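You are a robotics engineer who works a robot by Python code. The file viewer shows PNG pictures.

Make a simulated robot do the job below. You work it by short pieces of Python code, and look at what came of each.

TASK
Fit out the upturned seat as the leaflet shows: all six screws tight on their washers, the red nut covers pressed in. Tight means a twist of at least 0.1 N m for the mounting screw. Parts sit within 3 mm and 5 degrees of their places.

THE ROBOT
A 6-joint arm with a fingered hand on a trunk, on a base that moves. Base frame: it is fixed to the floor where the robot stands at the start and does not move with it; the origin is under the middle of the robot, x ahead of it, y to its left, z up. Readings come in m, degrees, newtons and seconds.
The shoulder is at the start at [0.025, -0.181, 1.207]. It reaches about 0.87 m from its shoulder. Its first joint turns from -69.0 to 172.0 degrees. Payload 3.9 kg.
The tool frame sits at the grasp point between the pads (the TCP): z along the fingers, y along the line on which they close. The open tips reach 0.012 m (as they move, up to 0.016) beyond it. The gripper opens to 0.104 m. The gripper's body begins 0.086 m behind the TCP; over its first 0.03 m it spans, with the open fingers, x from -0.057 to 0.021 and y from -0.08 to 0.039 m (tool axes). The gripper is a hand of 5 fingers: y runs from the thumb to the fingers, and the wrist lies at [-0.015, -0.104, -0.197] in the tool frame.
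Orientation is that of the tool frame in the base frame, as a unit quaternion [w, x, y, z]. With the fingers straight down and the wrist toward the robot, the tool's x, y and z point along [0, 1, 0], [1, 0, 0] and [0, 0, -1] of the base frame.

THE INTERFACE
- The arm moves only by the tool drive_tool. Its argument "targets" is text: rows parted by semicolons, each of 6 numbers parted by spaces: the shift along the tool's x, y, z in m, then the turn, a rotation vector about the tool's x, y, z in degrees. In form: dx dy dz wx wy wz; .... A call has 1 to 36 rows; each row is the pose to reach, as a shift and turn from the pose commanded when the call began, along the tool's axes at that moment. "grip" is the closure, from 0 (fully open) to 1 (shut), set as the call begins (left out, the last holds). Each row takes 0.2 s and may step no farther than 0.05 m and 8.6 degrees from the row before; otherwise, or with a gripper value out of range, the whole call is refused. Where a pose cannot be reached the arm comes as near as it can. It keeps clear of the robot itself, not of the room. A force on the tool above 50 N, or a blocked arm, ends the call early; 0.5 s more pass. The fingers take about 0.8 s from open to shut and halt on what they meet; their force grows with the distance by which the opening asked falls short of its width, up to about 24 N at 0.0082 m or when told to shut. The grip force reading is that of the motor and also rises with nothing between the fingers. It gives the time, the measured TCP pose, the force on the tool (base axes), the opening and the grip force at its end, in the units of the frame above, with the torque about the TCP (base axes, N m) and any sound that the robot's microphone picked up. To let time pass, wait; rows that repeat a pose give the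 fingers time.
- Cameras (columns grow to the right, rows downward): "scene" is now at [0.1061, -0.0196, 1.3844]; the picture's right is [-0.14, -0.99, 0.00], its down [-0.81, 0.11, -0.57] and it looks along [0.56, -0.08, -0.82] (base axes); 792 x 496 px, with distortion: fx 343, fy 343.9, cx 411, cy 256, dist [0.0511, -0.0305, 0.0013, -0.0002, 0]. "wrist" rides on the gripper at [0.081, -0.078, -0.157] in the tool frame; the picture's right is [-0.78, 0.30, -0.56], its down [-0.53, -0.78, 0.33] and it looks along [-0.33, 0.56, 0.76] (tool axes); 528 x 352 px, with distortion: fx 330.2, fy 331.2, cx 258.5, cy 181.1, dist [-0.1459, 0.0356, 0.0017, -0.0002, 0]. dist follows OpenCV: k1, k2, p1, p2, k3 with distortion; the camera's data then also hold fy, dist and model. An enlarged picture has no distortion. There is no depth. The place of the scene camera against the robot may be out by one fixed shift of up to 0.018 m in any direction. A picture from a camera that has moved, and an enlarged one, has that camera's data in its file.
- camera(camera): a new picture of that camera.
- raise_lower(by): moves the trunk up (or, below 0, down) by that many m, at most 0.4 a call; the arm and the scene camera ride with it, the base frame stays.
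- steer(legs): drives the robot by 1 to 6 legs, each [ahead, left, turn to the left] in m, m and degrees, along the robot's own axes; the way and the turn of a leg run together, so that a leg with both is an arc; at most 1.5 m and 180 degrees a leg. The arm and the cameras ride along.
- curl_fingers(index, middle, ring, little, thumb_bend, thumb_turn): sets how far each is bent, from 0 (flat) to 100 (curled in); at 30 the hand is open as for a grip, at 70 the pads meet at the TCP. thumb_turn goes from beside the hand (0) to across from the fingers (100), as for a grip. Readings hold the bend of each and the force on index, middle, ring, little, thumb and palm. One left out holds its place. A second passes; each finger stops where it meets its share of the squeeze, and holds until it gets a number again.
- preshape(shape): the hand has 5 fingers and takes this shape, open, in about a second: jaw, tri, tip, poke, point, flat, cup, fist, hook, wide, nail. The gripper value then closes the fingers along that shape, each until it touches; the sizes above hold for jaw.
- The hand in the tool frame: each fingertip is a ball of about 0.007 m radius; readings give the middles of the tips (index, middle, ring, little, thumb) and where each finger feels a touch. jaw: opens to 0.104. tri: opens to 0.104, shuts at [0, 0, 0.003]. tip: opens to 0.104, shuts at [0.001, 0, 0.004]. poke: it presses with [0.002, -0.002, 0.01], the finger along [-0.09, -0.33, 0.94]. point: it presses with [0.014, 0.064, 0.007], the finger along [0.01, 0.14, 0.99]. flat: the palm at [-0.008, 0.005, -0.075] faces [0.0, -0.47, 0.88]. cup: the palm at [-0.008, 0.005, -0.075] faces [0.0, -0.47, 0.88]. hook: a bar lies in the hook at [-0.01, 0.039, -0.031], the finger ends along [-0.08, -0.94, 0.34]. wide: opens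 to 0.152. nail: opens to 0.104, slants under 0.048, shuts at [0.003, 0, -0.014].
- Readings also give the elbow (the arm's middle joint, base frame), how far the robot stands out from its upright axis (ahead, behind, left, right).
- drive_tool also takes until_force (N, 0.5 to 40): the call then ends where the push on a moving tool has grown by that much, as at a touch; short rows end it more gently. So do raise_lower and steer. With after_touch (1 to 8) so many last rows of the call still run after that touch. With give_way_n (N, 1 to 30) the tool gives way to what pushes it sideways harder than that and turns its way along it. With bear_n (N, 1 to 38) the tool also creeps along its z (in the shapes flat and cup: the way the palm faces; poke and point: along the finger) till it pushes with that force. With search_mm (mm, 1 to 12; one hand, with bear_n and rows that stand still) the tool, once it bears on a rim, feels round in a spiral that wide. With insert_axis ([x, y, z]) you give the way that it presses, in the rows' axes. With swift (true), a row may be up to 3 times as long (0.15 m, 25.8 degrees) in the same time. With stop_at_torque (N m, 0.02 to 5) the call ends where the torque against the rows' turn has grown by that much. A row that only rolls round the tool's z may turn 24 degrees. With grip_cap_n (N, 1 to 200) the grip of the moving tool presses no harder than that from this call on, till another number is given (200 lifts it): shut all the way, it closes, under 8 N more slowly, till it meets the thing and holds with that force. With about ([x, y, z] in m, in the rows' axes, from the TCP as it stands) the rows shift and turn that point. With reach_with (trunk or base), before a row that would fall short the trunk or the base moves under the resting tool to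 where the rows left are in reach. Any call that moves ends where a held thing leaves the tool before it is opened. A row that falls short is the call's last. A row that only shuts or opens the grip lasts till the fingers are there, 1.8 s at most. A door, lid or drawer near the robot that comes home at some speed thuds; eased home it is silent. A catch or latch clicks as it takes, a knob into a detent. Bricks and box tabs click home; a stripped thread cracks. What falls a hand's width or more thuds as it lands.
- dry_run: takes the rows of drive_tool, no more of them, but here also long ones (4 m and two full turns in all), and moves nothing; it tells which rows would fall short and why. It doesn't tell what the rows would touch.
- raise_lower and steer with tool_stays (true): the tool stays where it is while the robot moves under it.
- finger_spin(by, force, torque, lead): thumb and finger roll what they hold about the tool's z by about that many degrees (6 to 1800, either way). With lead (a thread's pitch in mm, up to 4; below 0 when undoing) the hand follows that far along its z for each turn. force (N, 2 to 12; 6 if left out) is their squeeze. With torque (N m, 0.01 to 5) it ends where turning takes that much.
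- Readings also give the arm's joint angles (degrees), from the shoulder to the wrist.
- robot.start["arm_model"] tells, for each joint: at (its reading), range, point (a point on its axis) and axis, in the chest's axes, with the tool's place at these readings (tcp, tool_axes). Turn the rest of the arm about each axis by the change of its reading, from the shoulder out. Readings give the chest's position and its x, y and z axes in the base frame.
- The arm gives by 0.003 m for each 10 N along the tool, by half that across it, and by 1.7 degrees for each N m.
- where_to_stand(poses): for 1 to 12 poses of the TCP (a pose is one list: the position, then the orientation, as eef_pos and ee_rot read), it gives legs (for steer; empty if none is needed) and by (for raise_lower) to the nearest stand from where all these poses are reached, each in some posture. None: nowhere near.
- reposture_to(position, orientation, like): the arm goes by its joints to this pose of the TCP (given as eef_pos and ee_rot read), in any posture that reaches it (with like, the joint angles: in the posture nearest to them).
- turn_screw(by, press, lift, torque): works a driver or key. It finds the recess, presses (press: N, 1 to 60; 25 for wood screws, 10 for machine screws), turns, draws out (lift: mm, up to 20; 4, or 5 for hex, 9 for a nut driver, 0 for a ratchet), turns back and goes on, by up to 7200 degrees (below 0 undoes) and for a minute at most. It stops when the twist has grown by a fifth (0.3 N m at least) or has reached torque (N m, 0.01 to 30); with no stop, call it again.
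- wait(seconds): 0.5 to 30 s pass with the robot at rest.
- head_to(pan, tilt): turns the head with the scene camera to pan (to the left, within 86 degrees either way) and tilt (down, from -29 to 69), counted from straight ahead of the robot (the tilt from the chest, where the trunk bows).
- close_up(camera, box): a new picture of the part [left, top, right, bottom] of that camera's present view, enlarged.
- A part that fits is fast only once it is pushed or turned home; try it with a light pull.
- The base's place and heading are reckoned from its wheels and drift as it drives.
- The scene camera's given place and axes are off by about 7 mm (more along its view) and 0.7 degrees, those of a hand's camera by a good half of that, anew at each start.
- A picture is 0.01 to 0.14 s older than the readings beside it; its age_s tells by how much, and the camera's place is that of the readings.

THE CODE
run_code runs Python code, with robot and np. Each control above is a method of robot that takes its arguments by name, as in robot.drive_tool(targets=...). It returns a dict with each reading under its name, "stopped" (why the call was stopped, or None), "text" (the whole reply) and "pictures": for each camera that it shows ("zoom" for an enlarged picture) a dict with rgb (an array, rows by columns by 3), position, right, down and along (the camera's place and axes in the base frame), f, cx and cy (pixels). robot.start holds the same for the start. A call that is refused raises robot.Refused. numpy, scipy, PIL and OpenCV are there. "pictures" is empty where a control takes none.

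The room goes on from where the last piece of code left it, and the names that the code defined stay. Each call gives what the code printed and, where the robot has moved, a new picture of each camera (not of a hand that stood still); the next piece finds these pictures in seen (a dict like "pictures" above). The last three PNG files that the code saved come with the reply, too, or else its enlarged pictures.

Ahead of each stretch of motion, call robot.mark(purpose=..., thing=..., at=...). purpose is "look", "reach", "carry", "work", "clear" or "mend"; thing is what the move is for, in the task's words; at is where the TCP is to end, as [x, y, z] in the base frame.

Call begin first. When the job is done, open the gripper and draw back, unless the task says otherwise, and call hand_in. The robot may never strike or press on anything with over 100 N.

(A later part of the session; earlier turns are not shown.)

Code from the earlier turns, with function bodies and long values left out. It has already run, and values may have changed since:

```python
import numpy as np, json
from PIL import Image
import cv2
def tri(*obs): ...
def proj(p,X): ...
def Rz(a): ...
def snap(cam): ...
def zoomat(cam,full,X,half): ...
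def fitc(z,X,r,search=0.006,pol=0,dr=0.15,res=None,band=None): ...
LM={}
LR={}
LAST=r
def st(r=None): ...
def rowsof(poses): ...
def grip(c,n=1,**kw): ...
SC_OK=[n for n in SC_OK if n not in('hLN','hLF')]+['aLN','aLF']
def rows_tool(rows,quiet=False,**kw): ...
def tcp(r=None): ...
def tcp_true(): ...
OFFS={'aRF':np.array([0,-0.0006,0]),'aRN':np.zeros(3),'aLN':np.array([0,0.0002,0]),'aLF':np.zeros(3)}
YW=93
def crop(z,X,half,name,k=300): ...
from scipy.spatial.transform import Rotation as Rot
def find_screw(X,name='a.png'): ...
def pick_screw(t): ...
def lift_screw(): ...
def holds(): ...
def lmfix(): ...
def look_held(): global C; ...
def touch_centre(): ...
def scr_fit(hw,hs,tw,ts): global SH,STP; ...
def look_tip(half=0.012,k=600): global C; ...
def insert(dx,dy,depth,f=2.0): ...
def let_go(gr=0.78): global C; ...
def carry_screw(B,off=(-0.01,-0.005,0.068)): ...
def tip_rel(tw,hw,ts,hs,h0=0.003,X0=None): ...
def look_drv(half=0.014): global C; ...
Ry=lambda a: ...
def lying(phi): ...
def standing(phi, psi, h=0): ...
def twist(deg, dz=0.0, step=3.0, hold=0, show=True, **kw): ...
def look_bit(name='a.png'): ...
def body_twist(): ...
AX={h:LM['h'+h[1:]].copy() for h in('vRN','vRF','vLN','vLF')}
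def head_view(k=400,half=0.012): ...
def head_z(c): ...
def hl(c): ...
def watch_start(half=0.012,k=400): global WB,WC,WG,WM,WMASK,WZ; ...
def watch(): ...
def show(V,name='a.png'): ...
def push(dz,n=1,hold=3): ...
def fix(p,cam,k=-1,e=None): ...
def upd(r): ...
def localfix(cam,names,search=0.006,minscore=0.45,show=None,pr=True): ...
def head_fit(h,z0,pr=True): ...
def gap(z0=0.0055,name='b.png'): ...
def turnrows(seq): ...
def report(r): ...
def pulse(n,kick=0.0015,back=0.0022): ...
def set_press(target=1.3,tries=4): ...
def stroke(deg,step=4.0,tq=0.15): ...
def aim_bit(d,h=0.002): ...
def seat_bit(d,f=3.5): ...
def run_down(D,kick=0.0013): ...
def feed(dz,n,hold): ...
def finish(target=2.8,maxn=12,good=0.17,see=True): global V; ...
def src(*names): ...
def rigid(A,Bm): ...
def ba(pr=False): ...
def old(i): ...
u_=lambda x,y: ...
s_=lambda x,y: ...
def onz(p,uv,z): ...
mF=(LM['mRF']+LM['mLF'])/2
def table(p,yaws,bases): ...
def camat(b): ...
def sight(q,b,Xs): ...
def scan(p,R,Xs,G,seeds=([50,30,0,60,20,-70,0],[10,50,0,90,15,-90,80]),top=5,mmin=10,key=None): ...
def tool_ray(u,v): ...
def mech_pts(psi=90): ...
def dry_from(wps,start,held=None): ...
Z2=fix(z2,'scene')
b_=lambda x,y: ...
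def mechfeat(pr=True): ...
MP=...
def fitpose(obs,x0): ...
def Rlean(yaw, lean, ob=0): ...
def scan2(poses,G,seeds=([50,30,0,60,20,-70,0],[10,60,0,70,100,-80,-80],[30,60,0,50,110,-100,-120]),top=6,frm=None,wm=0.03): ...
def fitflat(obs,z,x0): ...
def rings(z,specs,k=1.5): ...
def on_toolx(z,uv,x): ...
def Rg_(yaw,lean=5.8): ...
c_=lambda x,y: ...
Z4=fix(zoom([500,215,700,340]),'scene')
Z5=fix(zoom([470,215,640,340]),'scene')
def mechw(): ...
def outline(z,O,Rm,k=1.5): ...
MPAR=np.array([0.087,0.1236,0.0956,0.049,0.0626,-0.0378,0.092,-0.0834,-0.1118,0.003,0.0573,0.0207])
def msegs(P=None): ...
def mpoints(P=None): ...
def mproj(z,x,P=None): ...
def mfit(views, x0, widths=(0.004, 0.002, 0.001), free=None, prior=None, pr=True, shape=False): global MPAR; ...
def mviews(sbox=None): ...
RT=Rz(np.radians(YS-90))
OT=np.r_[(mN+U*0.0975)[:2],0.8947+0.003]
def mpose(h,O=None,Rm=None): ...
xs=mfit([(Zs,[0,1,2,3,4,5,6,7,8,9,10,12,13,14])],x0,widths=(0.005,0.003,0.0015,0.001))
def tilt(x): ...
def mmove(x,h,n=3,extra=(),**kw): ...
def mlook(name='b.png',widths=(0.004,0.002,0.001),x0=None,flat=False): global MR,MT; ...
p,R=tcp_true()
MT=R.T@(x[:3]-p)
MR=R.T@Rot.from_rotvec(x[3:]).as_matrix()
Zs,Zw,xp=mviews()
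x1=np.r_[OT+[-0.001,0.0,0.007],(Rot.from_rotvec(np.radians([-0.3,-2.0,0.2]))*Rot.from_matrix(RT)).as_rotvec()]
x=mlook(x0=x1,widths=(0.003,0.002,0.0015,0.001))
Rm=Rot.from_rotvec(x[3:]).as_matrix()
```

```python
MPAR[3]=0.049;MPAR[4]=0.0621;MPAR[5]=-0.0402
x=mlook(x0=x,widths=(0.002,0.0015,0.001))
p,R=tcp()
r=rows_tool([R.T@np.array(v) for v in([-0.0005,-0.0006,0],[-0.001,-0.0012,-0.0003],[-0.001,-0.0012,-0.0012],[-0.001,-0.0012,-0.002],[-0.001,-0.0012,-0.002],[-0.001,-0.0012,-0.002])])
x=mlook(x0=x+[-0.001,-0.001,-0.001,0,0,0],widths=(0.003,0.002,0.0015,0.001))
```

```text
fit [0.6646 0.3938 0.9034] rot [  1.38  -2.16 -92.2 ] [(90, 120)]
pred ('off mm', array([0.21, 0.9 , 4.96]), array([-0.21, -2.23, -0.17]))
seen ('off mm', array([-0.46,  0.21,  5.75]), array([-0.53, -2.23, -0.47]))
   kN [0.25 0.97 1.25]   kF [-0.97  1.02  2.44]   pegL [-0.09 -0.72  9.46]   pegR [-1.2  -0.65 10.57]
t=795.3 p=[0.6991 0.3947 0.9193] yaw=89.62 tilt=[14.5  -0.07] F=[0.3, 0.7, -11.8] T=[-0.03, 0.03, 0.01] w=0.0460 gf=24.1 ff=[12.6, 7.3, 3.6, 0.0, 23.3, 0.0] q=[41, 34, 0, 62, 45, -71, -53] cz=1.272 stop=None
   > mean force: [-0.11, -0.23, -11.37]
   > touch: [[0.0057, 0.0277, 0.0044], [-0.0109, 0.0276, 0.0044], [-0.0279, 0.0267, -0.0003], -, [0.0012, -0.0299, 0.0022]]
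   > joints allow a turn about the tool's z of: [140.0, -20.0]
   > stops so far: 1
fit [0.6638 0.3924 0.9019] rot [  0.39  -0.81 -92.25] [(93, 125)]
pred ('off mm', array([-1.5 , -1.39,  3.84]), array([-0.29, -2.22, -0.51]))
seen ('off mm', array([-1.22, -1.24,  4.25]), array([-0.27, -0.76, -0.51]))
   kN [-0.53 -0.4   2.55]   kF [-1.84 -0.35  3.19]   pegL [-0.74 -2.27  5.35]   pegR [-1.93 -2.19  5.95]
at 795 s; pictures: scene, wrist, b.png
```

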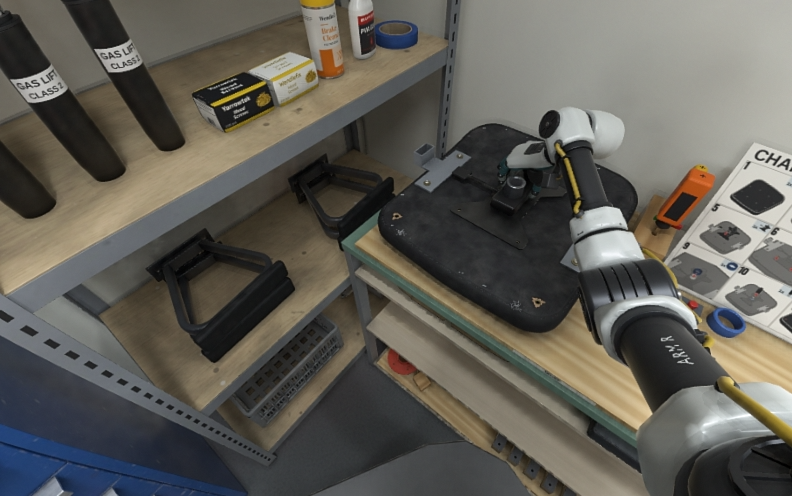

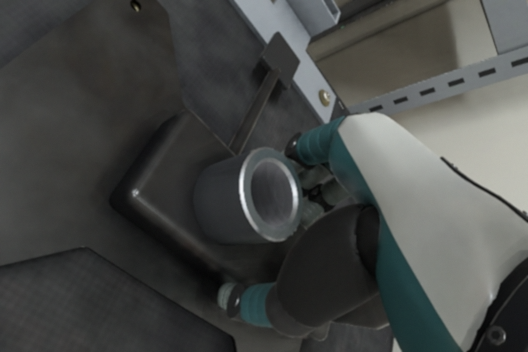

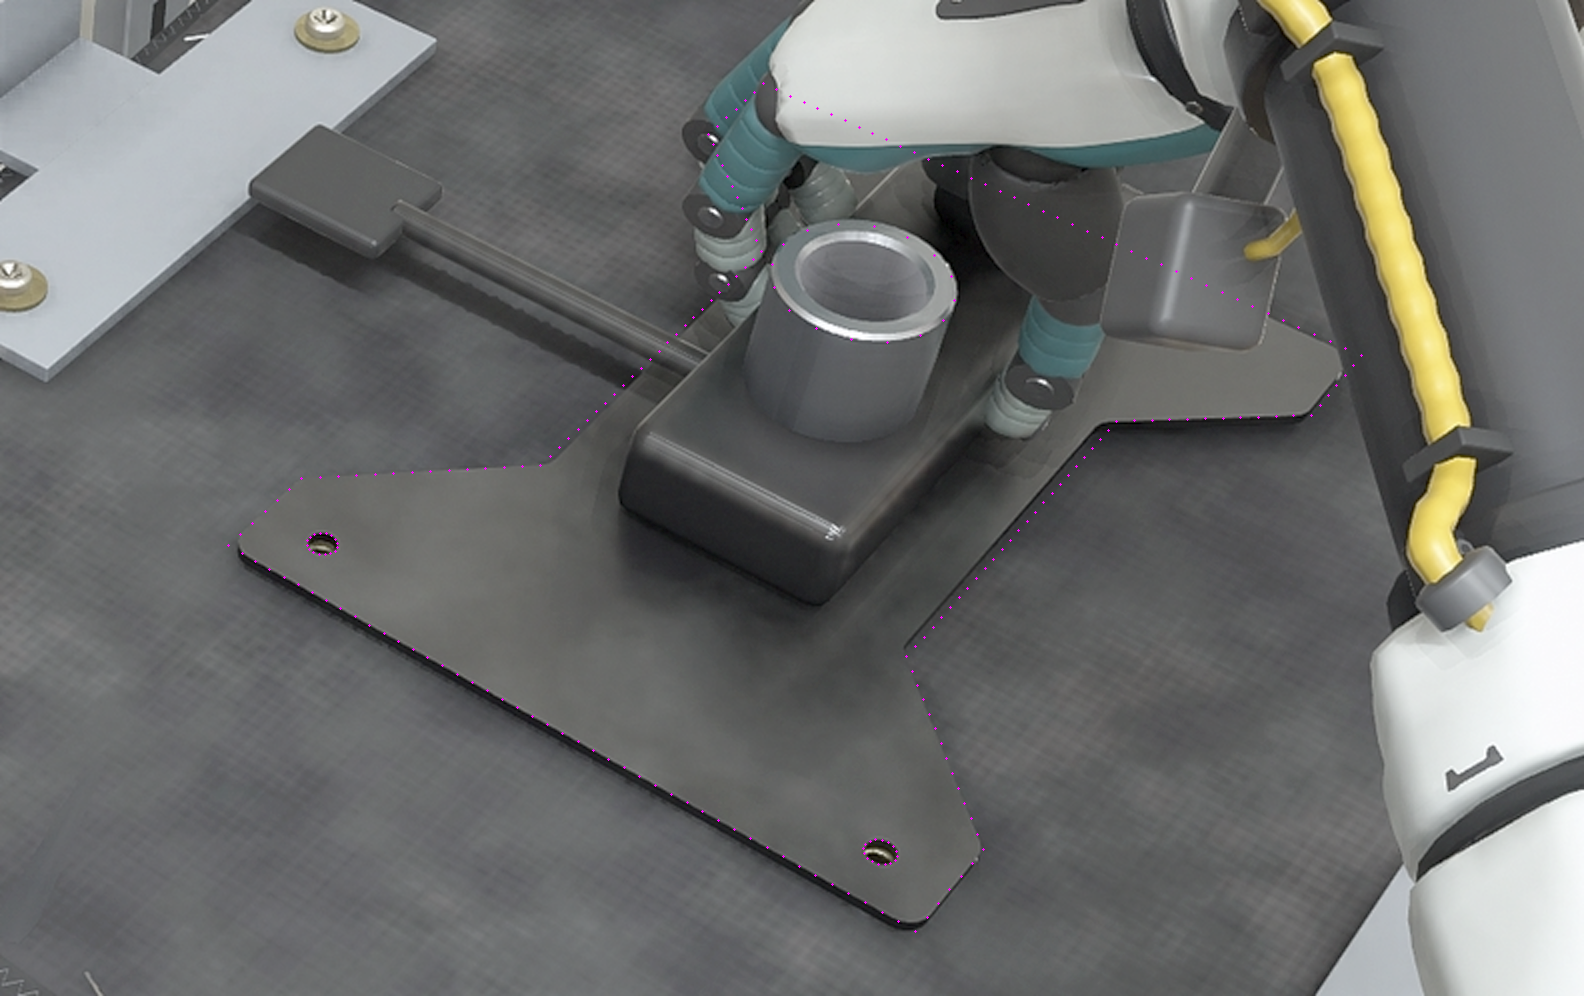

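```python
p,R=tcp()
r=rows_tool([R.T@np.array([0,0,-h]) for h in(0.001,0.002,0.003,0.004,0.005,0.0055,0.0055,0.0055)],until_force=9)
def kholes(z=0.8977,pr=True):
    localfix('scene',['cR','cL'],0.002,0.55,pr=False);T_=[];out={}
    for n in('mLN','mRN'):
        X=np.r_[LM[n][:2],z];zz=zoomat('scene',snap('scene'),X,0.009);f=fitc(zz,X,0.00363,0.003,0,0.02);out[n]=f['C']-X
        c=crop(zz,X,0.007,None,500);im=c['rgb'].copy();a=np.linspace(0,2*np.pi,40,endpoint=False);ci=np.c_[np.cos(a),np.sin(a),0*a]
        for c0,r_,col in((X,0.00363,(255,0,255)),(LM[n],0.00355,(0,255,0)),(f['C'],f['r'],(0,255,255))):
            for q in proj(c,c0+r_*ci): cv2.circle(im,(int(round(q[0])),int(round(q[1]))),1,col,-1)
        T_.append(im)
        if pr: print(n,(out[n]*1000).round(2),'r %.2f s %.2f'%(f['r']*1000,f['score']))
    Image.fromarray(np.hstack(T_)).save('a.png');return out
kholes();x=mlook(x0=np.r_[OT,Rot.from_matrix(RT).as_rotvec()],widths=(0.002,0.0015,0.001),flat=True)
```

```text
t=797.1 p=[0.6992 0.3963 0.9145] yaw=89.51 tilt=[14.61 -0.22] F=[0.8, 1.6, -8.1] T=[-0.03, -0.01, -0.04] w=0.0460 gf=24.2 ff=[13.0, 7.6, 3.7, 0.0, 22.9, 0.2] q=[41, 34, 0, 62, 45, -70, -53] cz=1.272 stop=None
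   > mean force: [1.22, 1.33, -9.05]
   > touch: [[0.0062, 0.0278, 0.0036], [-0.0104, 0.0271, 0.0047], [-0.0283, 0.0259, -0.0001], -, [0.0, -0.0302, 0.0034]]
   > joints allow a turn about the tool's z of: [140.0, -20.0]
   > stops so far: 1
mLN [-0.71  0.35  0.  ] r 3.60 s 0.94
mRN [-0.57  0.38  0.  ] r 3.60 s 0.90
fit [0.6631 0.393  0.899 ] rot [ -0.42  -0.43 -92.17] [(95, 123)]
pred ('off mm', array([-1.15,  0.36, -0.66]), array([-0.41, -0.87, -0.62]))
seen ('off mm', array([-1.94, -0.57,  1.26]), array([-0.53,  0.  , -0.44]))
   kN [-1.36  0.15  0.46]   kF [-2.47  0.2   1.86]   pegL [-1.54 -1.45  0.57]   pegR [-2.54 -1.38  1.87]
at 797 s; pictures: scene, wrist, a.png, b.png
```

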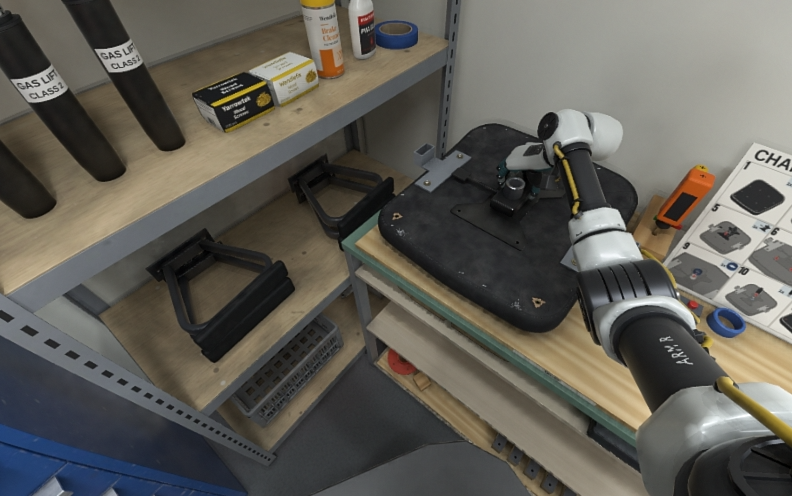

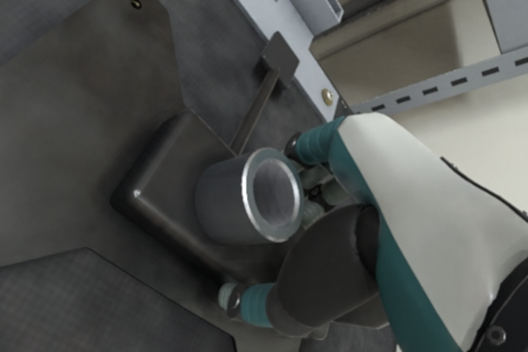

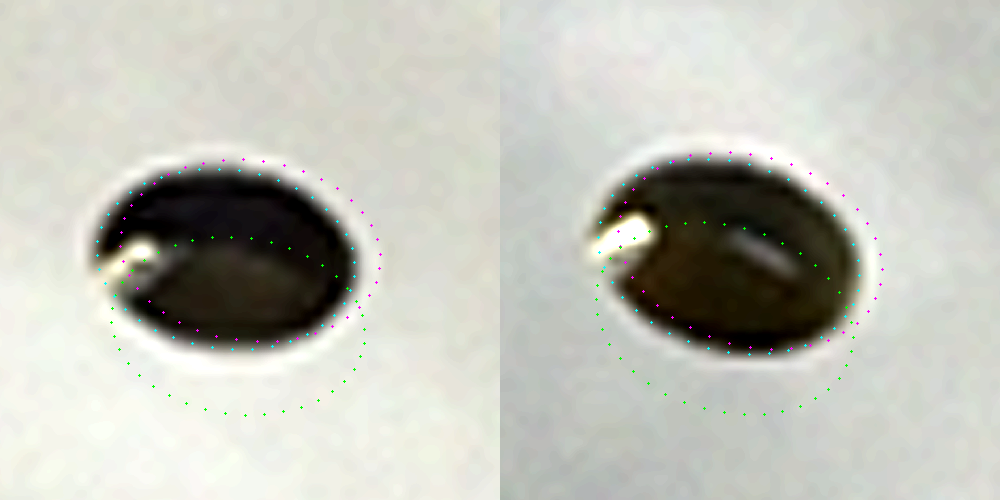

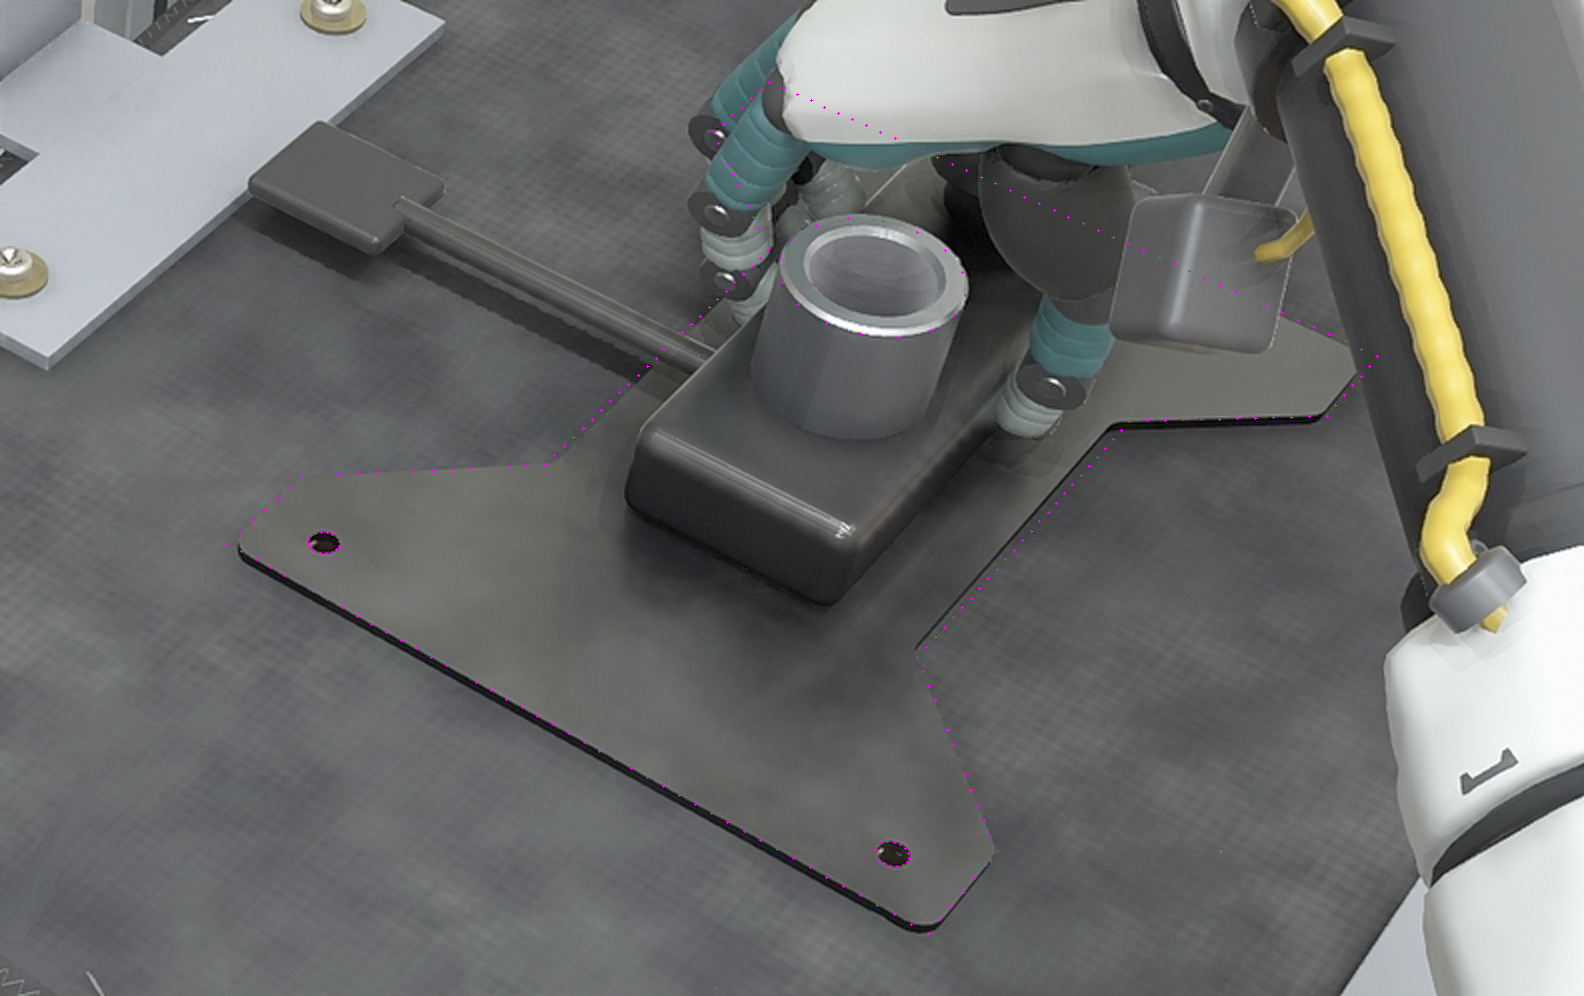

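```python
def mnudge(deg,t_,down=0.0):
    p,R=tcp();Rr=Rz(np.radians(deg));c=np.r_[mF[:2],0];p2=Rr@(p-c)+c+np.r_[t_,0];rows=[(p2,Rr@R)]*3+([(p2-[0,0,down*f],Rr@R) for f in(0.5,1,1,1)] if down else [])
    r=upd(robot.drive_tool(targets=rowsof(rows)));st(r)
mnudge(0.3,[0.0007,0.0001]);kholes()
```

```text
t=797.8 p=[0.6982 0.3956 0.9142] yaw=89.92 tilt=[14.65  0.15] F=[-0.3, 1.6, -7.3] T=[-0.1, 0.01, -0.07] w=0.0460 gf=24.2 ff=[13.1, 7.8, 3.6, 0.0, 23.1, 0.0] q=[41, 34, 0, 61, 46, -70, -54] cz=1.271 stop=None
   > mean force: [-0.54, 1.52, -7.57]
   > touch: [[0.0063, 0.0282, 0.0039], [-0.011, 0.0284, 0.0048], [-0.0275, 0.0268, 0.0005], -, [0.0004, -0.0295, 0.003]]
   > joints allow a turn about the tool's z of: [140.0, -20.0]
   > stops so far: 1
mLN [-0.77 -0.79  0.  ] r 3.60 s 0.96
mRN [ 0.11 -0.8   0.  ] r 3.59 s 0.91
at 798 s; pictures: scene, wrist, a.png
```

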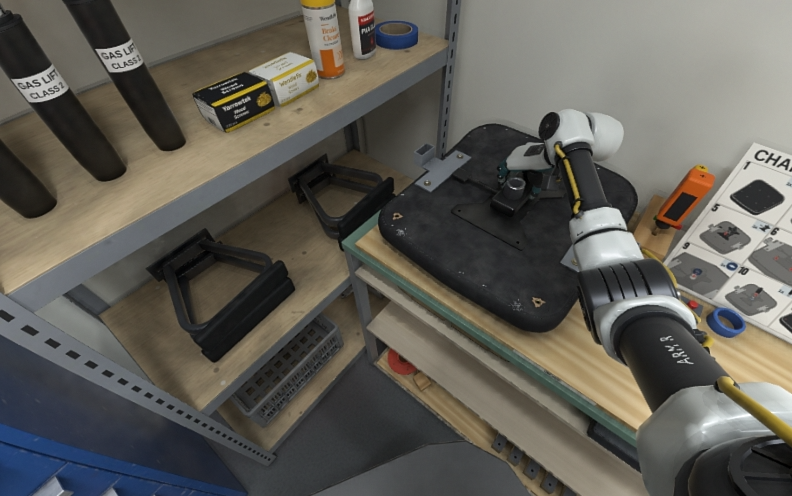

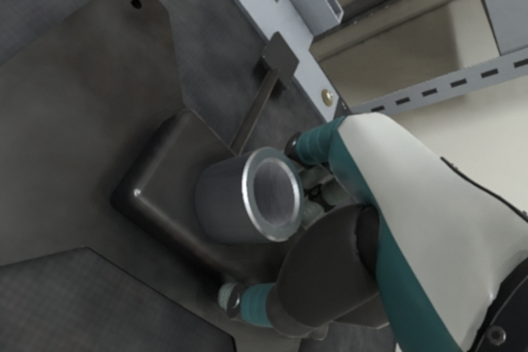

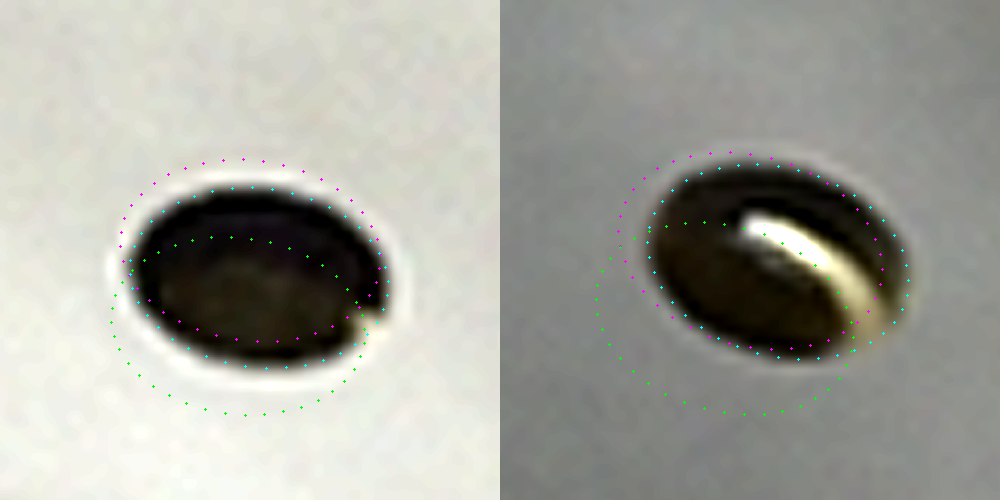

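```python
mnudge(-0.24,[0.0003,0.0001]);kholes()
```

```text
t=798.6 p=[0.6997 0.3954 0.9141] yaw=89.43 tilt=[14.57 -0.13] F=[-0.7, 0.6, -7.6] T=[-0.02, 0.01, 0.02] w=0.0460 gf=23.9 ff=[12.5, 7.8, 3.7, 0.0, 23.7, 0.1] q=[41, 34, 0, 61, 45, -70, -53] cz=1.271 stop=None
   > mean force: [-0.59, 0.57, -7.73]
   > touch: [[0.0062, 0.0285, 0.0042], [-0.0107, 0.0275, 0.0044], [-0.0274, 0.0271, 0.0006], -, [0.0, -0.0293, 0.0026]]
   > joints allow a turn about the tool's z of: [140.0, -20.0]
   > stops so far: 1
mLN [-0.68 -1.09  0.  ] r 3.59 s 0.98
mRN [ 0.35 -1.12  0.  ] r 3.59 s 0.89
at 799 s; pictures: scene, wrist, a.png
```

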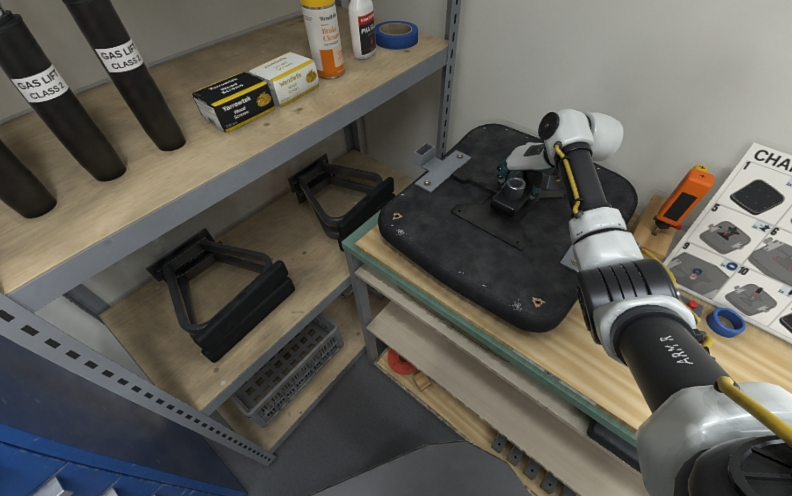

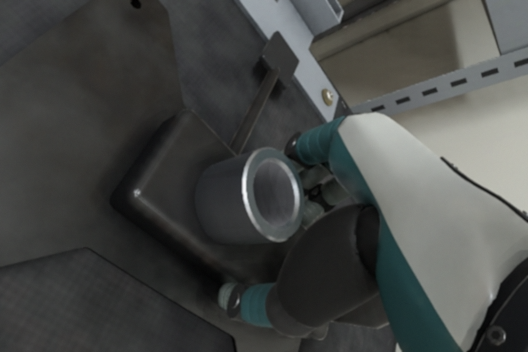

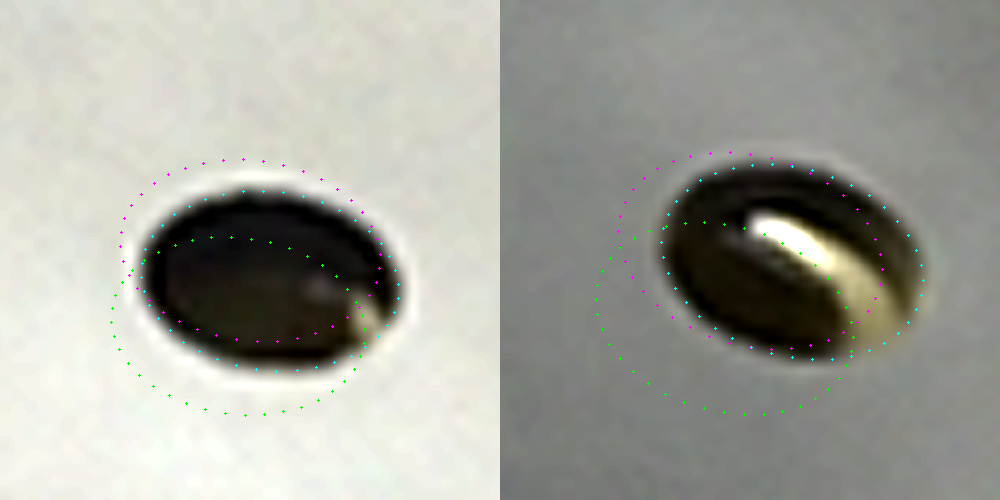

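```python
mnudge(-0.2,[0.0,0.0004]);kholes()
```

```text
t=799.2 p=[0.7002 0.3958 0.9141] yaw=89.39 tilt=[14.54 -0.08] F=[-2.2, -0.5, -7.6] T=[-0.07, 0.03, 0.01] w=0.0460 gf=24.1 ff=[12.4, 7.5, 3.4, 0.0, 23.9, 0.0] q=[41, 34, 0, 61, 45, -70, -53] cz=1.271 stop=None
   > mean force: [-1.78, -0.33, -8.02]
   > touch: [[0.0054, 0.0279, 0.0047], [-0.0109, 0.0279, 0.0037], [-0.0281, 0.027, -0.0001], -, [-0.0003, -0.0304, 0.0034]]
   > joints allow a turn about the tool's z of: [140.0, -20.0]
   > stops so far: 1
mLN [-0.2  -0.58  0.  ] r 3.60 s 0.95
mRN [ 0.4  -0.41  0.  ] r 3.60 s 0.87
at 799 s; pictures: scene, wrist, a.png
```

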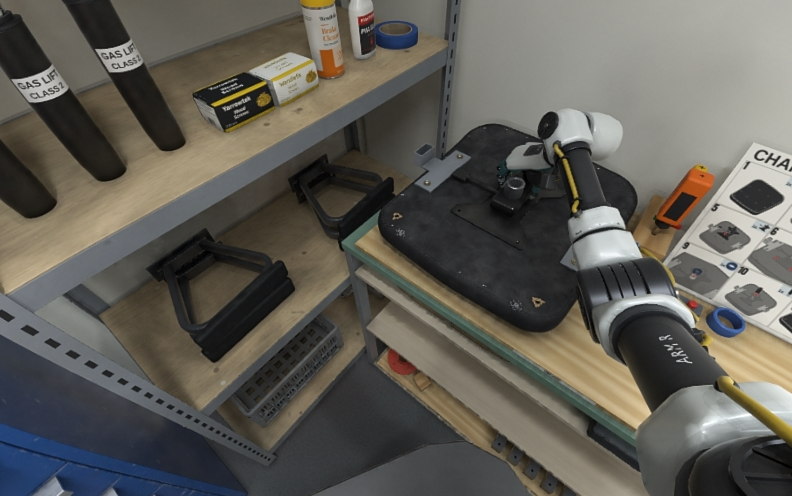

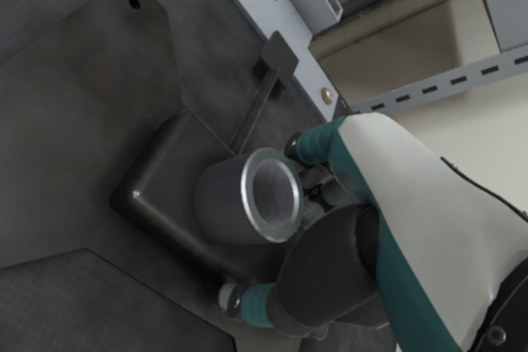

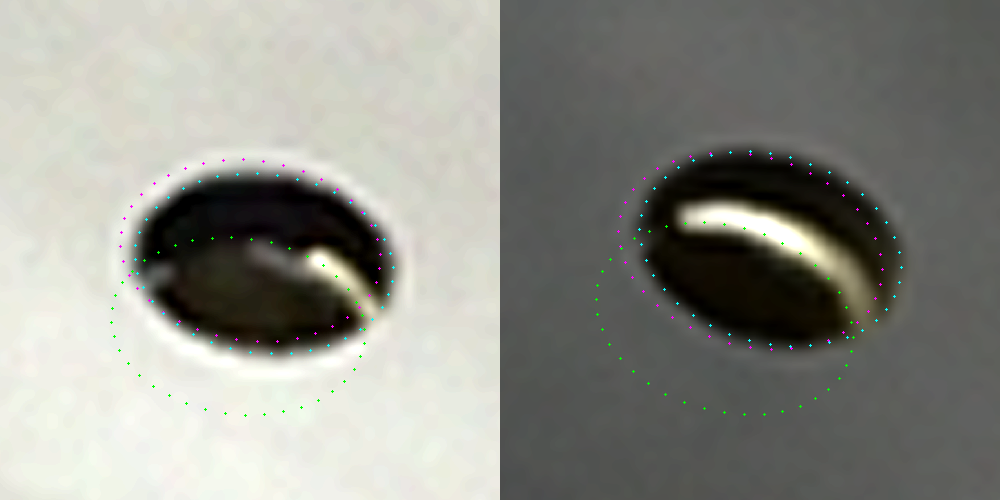

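```python
mnudge(-0.1,[-0.0003,0.0002],down=0.003);kholes()
```

```text
t=800.8 p=[0.7004 0.396  0.913 ] yaw=89.08 tilt=[14.68 -0.13] F=[1.0, -3.3, -3.2] T=[-0.02, -0.01, -0.14] w=0.0460 gf=23.5 ff=[11.8, 6.8, 3.0, 0.1, 24.8, 0.0] q=[41, 33, 0, 61, 44, -69, -53] cz=1.272 stop=None
   > mean force: [0.77, -3.37, -3.09]
   > touch: [[0.0062, 0.0276, 0.0038], [-0.0115, 0.0268, 0.0044], [-0.0272, 0.0276, -0.0001], -, [-0.0012, -0.0313, 0.0032]]
   > joints allow a turn about the tool's z of: [140.0, -20.0]
   > stops so far: 1
mLN [ 0.07 -0.08  0.  ] r 3.59 s 0.86
mRN [ 0.53 -0.02  0.  ] r 3.60 s 0.77
at 801 s; pictures: scene, wrist, a.png
```

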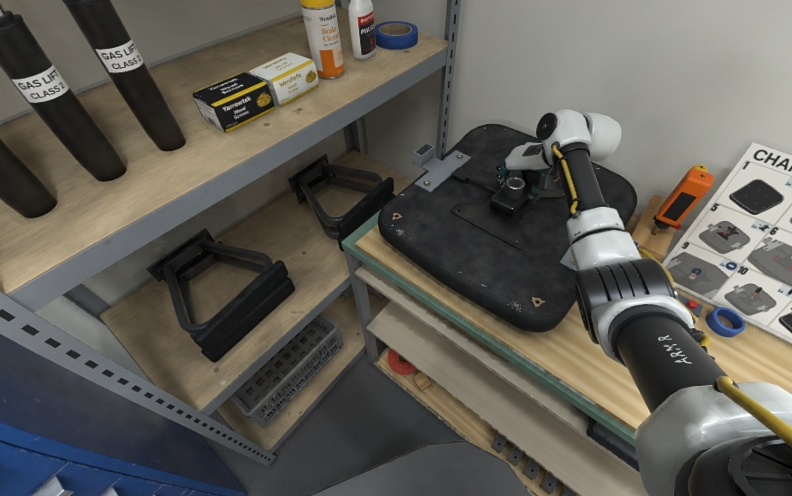

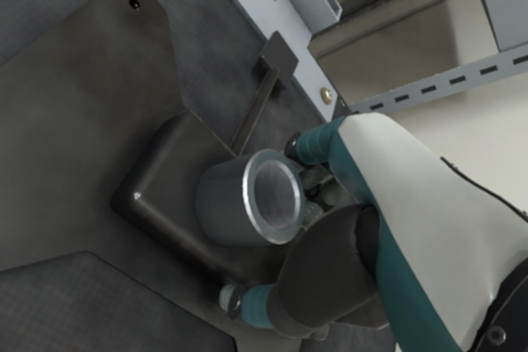

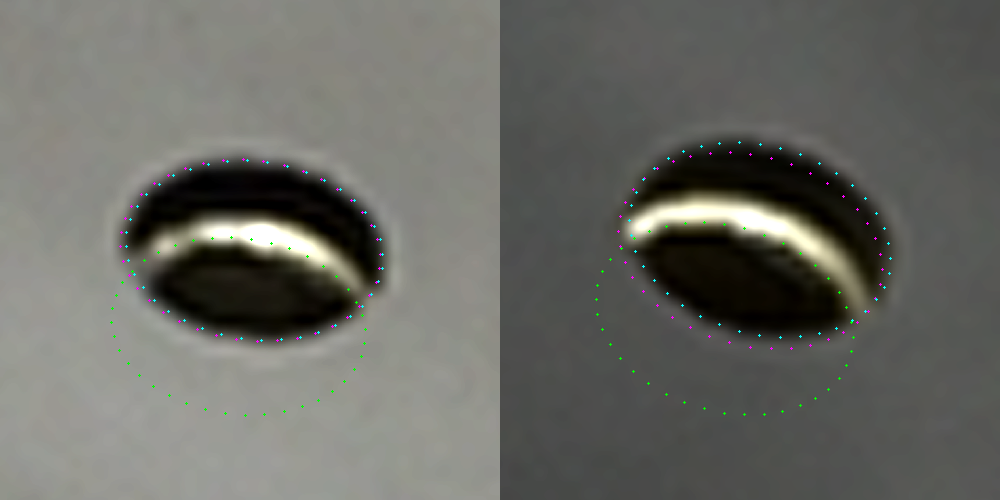

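```python
robot.mark(purpose='clear',thing='mechanism, left on the seat',at=(tcp()[0]+[0,0,0.1]).tolist())
grip(0.25);HELD=[];kholes()
x=mlook(x0=np.r_[OT,Rot.from_matrix(RT).as_rotvec()],widths=(0.0015,0.001),flat=True)
```

```text
t=803.5 p=[0.6988 0.3959 0.9141] yaw=89.22 tilt=[14.6  -0.13] F=[-0.8, -0.3, 0.3] T=[0.02, 0.01, -0.03] w=0.0787 gf=0.0 ff=[0.0, 0.0, 0.0, 0.0, 0.0, 0.1] q=[41, 34, 0, 61, 45, -70, -53] cz=1.272 stop=None
   > mean force: [0.05, -0.12, -1.94]
   > joints allow a turn about the tool's z of: [140.0, -20.0]
   > stops so far: 1
   tips [[0.0059, 0.0464, 0.0043], [-0.0108, 0.0477, 0.0031], [-0.0273, 0.047, 0.001], [-0.0428, 0.0479, -0.014], [-0.0003, -0.0475, 0.002]]
mLN [-0.62 -0.12  0.  ] r 3.61 s 0.97
mRN [-0.14 -0.14  0.  ] r 3.60 s 0.95
fit [0.6632 0.3928 0.899 ] rot [ -0.45  -0.39 -92.02] [(92, 123)]
pred ('off mm', array([-2.38, -0.74,  0.88]), array([-0.36,  0.01, -0.73]))
seen ('off mm', array([-1.79, -0.85,  1.28]), array([-0.53,  0.04, -0.29]))
   kN [-1.42 -0.38  0.55]   kF [-2.13 -0.35  1.95]   pegL [-1.56 -1.43  0.5 ]   pegR [-2.19 -1.37  1.81]
at 804 s; pictures: scene, wrist, a.png, b.png
```

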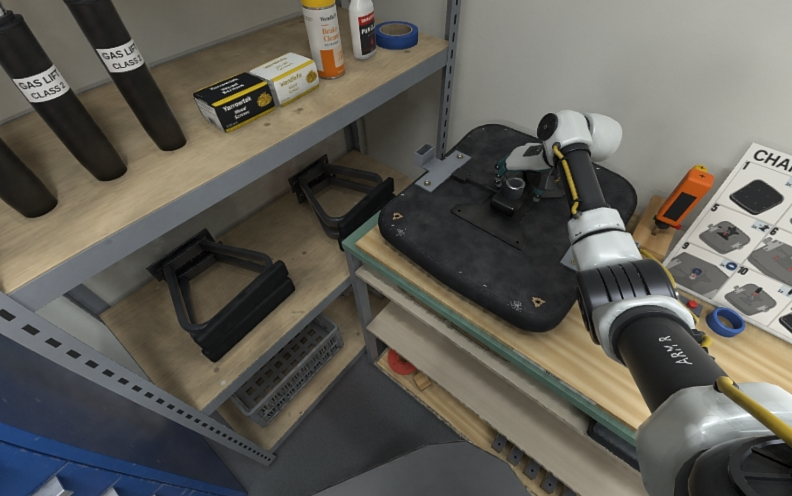

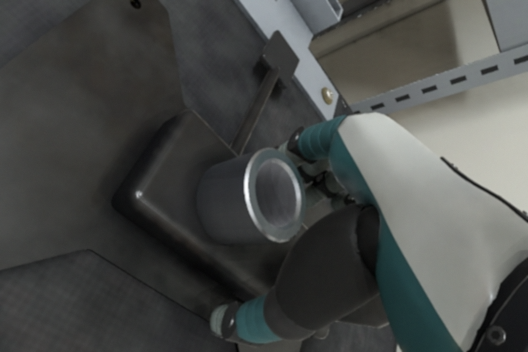

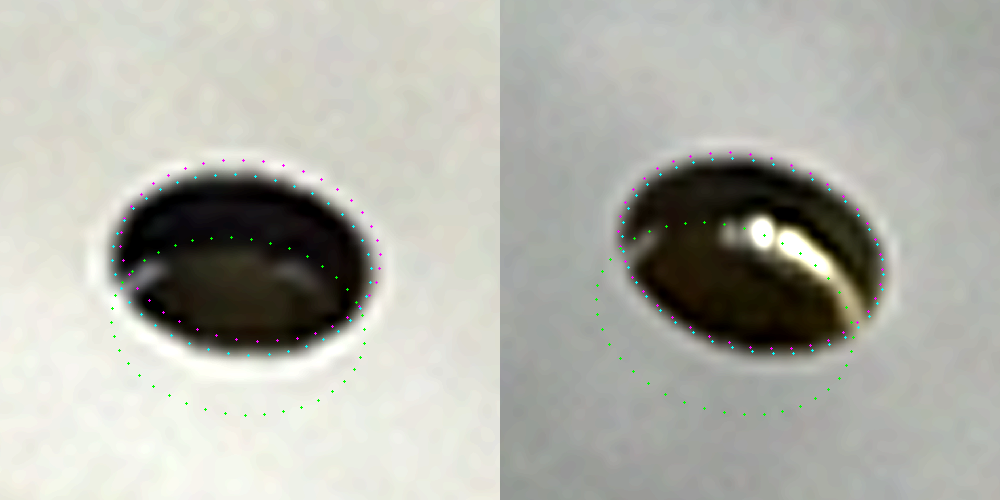

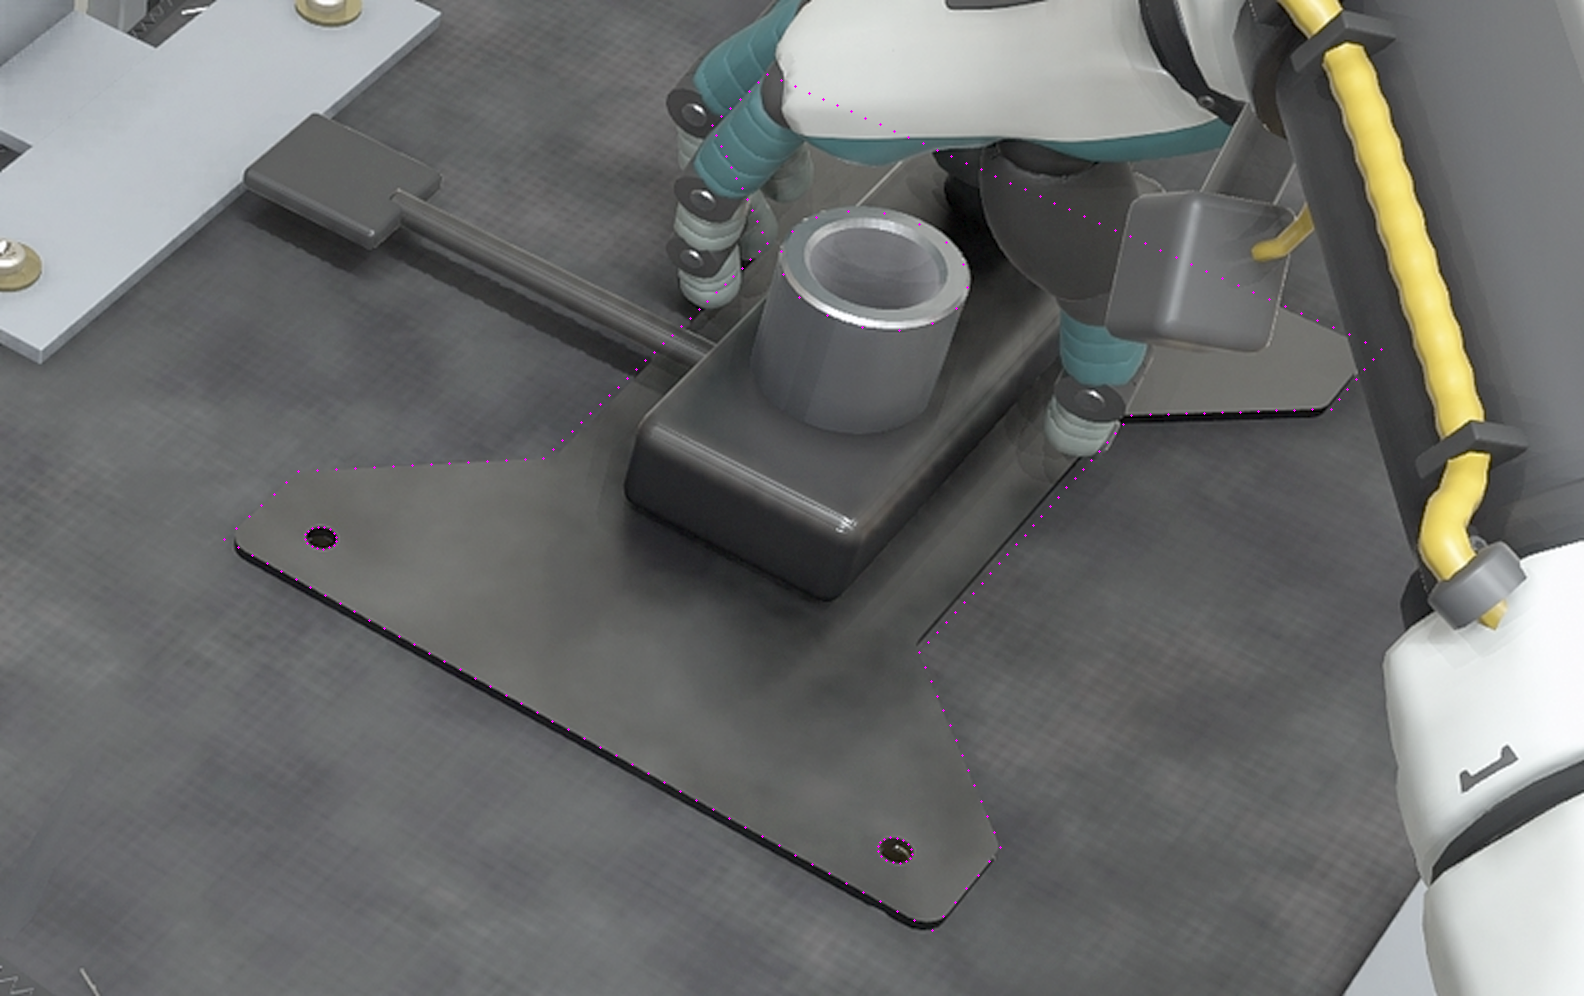

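```python
AX['vKL']=LM['mLN'].copy();AX['vKR']=LM['mRN'].copy()
o=kholes(0.8974);LM['aKL']=np.r_[LM['mLN'][:2],0.8974]+o['mLN'];LM['aKR']=np.r_[LM['mRN'][:2],0.8974]+o['mRN']
SC_OK[:]=['s4','cL','cR']
print('block corner',onz(Z2,b_(276,51),0.8157),onz(Z5,b_(657,176),0.8157))
print('socket low corner',tri((Z2,b_(152,80)),(Z5,b_(397,119))))
print('holder bottom near-left',onz(Z2,b_(346,176),0.8157),'near-right',onz(Z4,b_(645,219),0.8157))
for zz in(0.829,0.831,0.833): print(zz,'top near-left',onz(Z2,b_(353,150),zz),'far-left',onz(Z2,b_(351,84),zz),'near-right',onz(Z4,b_(658,196),zz),'far right',onz(Z4,b_(650,125),zz))
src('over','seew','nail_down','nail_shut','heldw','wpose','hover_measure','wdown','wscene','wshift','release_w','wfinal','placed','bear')
print(OFFS,YW,LR)
```

```text
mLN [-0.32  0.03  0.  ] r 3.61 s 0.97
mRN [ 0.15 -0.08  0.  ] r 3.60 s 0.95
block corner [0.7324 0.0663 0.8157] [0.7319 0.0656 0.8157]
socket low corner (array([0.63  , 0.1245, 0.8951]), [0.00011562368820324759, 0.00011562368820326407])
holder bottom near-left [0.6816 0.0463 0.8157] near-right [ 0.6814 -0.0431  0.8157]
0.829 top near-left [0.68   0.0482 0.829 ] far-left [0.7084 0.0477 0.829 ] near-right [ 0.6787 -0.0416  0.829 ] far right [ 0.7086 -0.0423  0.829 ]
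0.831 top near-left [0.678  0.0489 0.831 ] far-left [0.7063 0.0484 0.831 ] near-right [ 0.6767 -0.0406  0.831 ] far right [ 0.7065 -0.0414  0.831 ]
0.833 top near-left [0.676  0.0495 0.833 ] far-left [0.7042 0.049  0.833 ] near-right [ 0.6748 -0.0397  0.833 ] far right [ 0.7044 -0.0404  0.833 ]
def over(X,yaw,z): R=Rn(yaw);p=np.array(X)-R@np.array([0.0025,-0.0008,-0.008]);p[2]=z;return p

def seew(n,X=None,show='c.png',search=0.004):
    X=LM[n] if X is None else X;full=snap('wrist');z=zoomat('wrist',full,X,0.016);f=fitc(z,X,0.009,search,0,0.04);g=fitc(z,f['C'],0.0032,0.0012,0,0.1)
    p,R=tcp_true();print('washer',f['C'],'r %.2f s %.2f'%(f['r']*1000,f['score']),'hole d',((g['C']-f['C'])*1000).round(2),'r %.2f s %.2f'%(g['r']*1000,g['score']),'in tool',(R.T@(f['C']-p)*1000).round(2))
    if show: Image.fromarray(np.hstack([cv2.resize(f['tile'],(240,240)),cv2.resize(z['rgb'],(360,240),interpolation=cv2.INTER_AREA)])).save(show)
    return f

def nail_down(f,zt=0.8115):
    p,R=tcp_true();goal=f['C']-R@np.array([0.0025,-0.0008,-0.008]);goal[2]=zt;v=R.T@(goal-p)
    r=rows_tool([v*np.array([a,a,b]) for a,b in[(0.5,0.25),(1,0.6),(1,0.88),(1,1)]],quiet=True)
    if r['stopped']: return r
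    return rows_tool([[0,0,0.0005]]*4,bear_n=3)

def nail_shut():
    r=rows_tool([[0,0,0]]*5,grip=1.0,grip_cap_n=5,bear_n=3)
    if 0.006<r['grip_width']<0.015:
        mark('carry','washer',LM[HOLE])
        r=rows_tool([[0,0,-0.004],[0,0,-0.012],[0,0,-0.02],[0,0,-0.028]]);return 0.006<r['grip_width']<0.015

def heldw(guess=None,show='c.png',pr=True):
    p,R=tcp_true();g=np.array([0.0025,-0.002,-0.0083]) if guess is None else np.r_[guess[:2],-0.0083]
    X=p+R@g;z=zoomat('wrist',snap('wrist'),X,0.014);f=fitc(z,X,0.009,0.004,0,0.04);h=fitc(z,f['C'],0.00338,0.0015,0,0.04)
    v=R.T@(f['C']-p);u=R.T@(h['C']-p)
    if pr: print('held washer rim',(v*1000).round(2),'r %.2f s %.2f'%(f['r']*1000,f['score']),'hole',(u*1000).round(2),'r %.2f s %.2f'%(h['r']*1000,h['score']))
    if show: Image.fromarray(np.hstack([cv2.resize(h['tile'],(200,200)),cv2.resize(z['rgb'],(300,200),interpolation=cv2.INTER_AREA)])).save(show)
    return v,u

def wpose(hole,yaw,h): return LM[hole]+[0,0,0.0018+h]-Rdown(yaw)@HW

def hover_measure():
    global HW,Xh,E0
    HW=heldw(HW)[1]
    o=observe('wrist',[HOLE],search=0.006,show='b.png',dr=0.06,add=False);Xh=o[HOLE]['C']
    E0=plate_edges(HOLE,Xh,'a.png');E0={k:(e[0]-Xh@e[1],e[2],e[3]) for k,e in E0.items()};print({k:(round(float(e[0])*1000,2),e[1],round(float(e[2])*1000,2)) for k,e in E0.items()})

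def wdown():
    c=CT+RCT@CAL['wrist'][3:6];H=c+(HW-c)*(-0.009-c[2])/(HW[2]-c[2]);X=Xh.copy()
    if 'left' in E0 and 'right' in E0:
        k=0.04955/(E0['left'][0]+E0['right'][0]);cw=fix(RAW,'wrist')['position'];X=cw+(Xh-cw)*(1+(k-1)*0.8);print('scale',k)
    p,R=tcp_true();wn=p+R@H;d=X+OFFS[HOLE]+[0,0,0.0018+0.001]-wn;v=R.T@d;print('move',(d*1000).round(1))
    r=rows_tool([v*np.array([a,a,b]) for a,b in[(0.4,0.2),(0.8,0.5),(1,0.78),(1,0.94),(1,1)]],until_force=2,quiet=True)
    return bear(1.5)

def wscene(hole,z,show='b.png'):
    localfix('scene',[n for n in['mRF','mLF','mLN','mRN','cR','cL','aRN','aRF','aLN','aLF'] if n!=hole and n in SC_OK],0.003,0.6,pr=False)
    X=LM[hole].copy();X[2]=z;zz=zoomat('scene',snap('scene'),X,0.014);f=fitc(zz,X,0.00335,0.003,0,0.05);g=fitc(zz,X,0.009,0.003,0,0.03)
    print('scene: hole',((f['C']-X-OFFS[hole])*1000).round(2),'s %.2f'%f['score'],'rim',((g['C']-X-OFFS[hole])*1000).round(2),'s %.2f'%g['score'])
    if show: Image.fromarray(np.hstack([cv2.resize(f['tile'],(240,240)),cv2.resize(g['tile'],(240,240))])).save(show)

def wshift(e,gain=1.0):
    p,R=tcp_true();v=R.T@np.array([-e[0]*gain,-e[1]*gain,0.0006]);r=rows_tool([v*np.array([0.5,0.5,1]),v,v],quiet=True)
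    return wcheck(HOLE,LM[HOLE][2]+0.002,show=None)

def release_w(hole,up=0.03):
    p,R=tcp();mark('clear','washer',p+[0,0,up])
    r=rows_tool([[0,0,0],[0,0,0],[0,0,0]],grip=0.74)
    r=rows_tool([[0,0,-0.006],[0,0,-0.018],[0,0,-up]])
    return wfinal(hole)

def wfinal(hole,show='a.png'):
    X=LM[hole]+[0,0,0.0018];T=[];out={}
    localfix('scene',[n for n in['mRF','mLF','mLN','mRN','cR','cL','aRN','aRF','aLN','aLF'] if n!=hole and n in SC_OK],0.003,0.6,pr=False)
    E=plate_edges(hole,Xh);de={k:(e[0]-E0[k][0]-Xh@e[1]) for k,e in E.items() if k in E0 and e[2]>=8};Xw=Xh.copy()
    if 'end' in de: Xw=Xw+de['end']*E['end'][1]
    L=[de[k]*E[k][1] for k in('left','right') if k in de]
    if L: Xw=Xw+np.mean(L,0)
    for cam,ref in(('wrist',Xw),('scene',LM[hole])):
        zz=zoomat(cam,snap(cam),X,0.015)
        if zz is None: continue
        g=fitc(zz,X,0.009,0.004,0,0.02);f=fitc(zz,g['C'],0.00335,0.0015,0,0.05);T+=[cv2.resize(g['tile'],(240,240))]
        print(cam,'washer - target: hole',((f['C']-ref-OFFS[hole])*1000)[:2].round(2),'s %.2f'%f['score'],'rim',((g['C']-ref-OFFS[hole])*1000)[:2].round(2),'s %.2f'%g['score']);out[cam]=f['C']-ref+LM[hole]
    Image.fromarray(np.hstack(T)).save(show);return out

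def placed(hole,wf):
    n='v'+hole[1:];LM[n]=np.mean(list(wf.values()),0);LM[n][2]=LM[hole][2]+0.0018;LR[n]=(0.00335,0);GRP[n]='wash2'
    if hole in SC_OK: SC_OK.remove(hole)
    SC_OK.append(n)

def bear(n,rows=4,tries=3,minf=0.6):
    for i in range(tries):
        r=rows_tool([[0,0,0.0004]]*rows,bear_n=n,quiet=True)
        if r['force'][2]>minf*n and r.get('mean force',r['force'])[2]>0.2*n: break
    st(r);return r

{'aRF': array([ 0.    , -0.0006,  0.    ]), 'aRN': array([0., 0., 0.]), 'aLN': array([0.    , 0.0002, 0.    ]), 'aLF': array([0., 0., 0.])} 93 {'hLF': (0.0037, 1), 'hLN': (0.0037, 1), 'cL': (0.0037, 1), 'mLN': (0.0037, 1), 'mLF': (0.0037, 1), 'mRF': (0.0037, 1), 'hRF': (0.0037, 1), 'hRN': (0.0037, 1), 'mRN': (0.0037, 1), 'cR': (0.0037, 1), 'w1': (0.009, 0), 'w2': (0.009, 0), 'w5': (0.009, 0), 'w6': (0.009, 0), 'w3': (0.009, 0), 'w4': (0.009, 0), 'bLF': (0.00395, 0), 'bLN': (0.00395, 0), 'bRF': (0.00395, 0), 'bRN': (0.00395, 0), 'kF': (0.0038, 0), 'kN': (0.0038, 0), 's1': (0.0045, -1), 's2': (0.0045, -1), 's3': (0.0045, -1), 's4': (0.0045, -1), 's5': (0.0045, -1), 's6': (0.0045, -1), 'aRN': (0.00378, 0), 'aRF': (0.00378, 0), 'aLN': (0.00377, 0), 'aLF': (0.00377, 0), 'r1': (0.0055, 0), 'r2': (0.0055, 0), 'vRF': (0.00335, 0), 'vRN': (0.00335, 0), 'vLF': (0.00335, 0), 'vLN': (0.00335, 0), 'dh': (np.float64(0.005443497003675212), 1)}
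at 804 s; pictures: a.png
```

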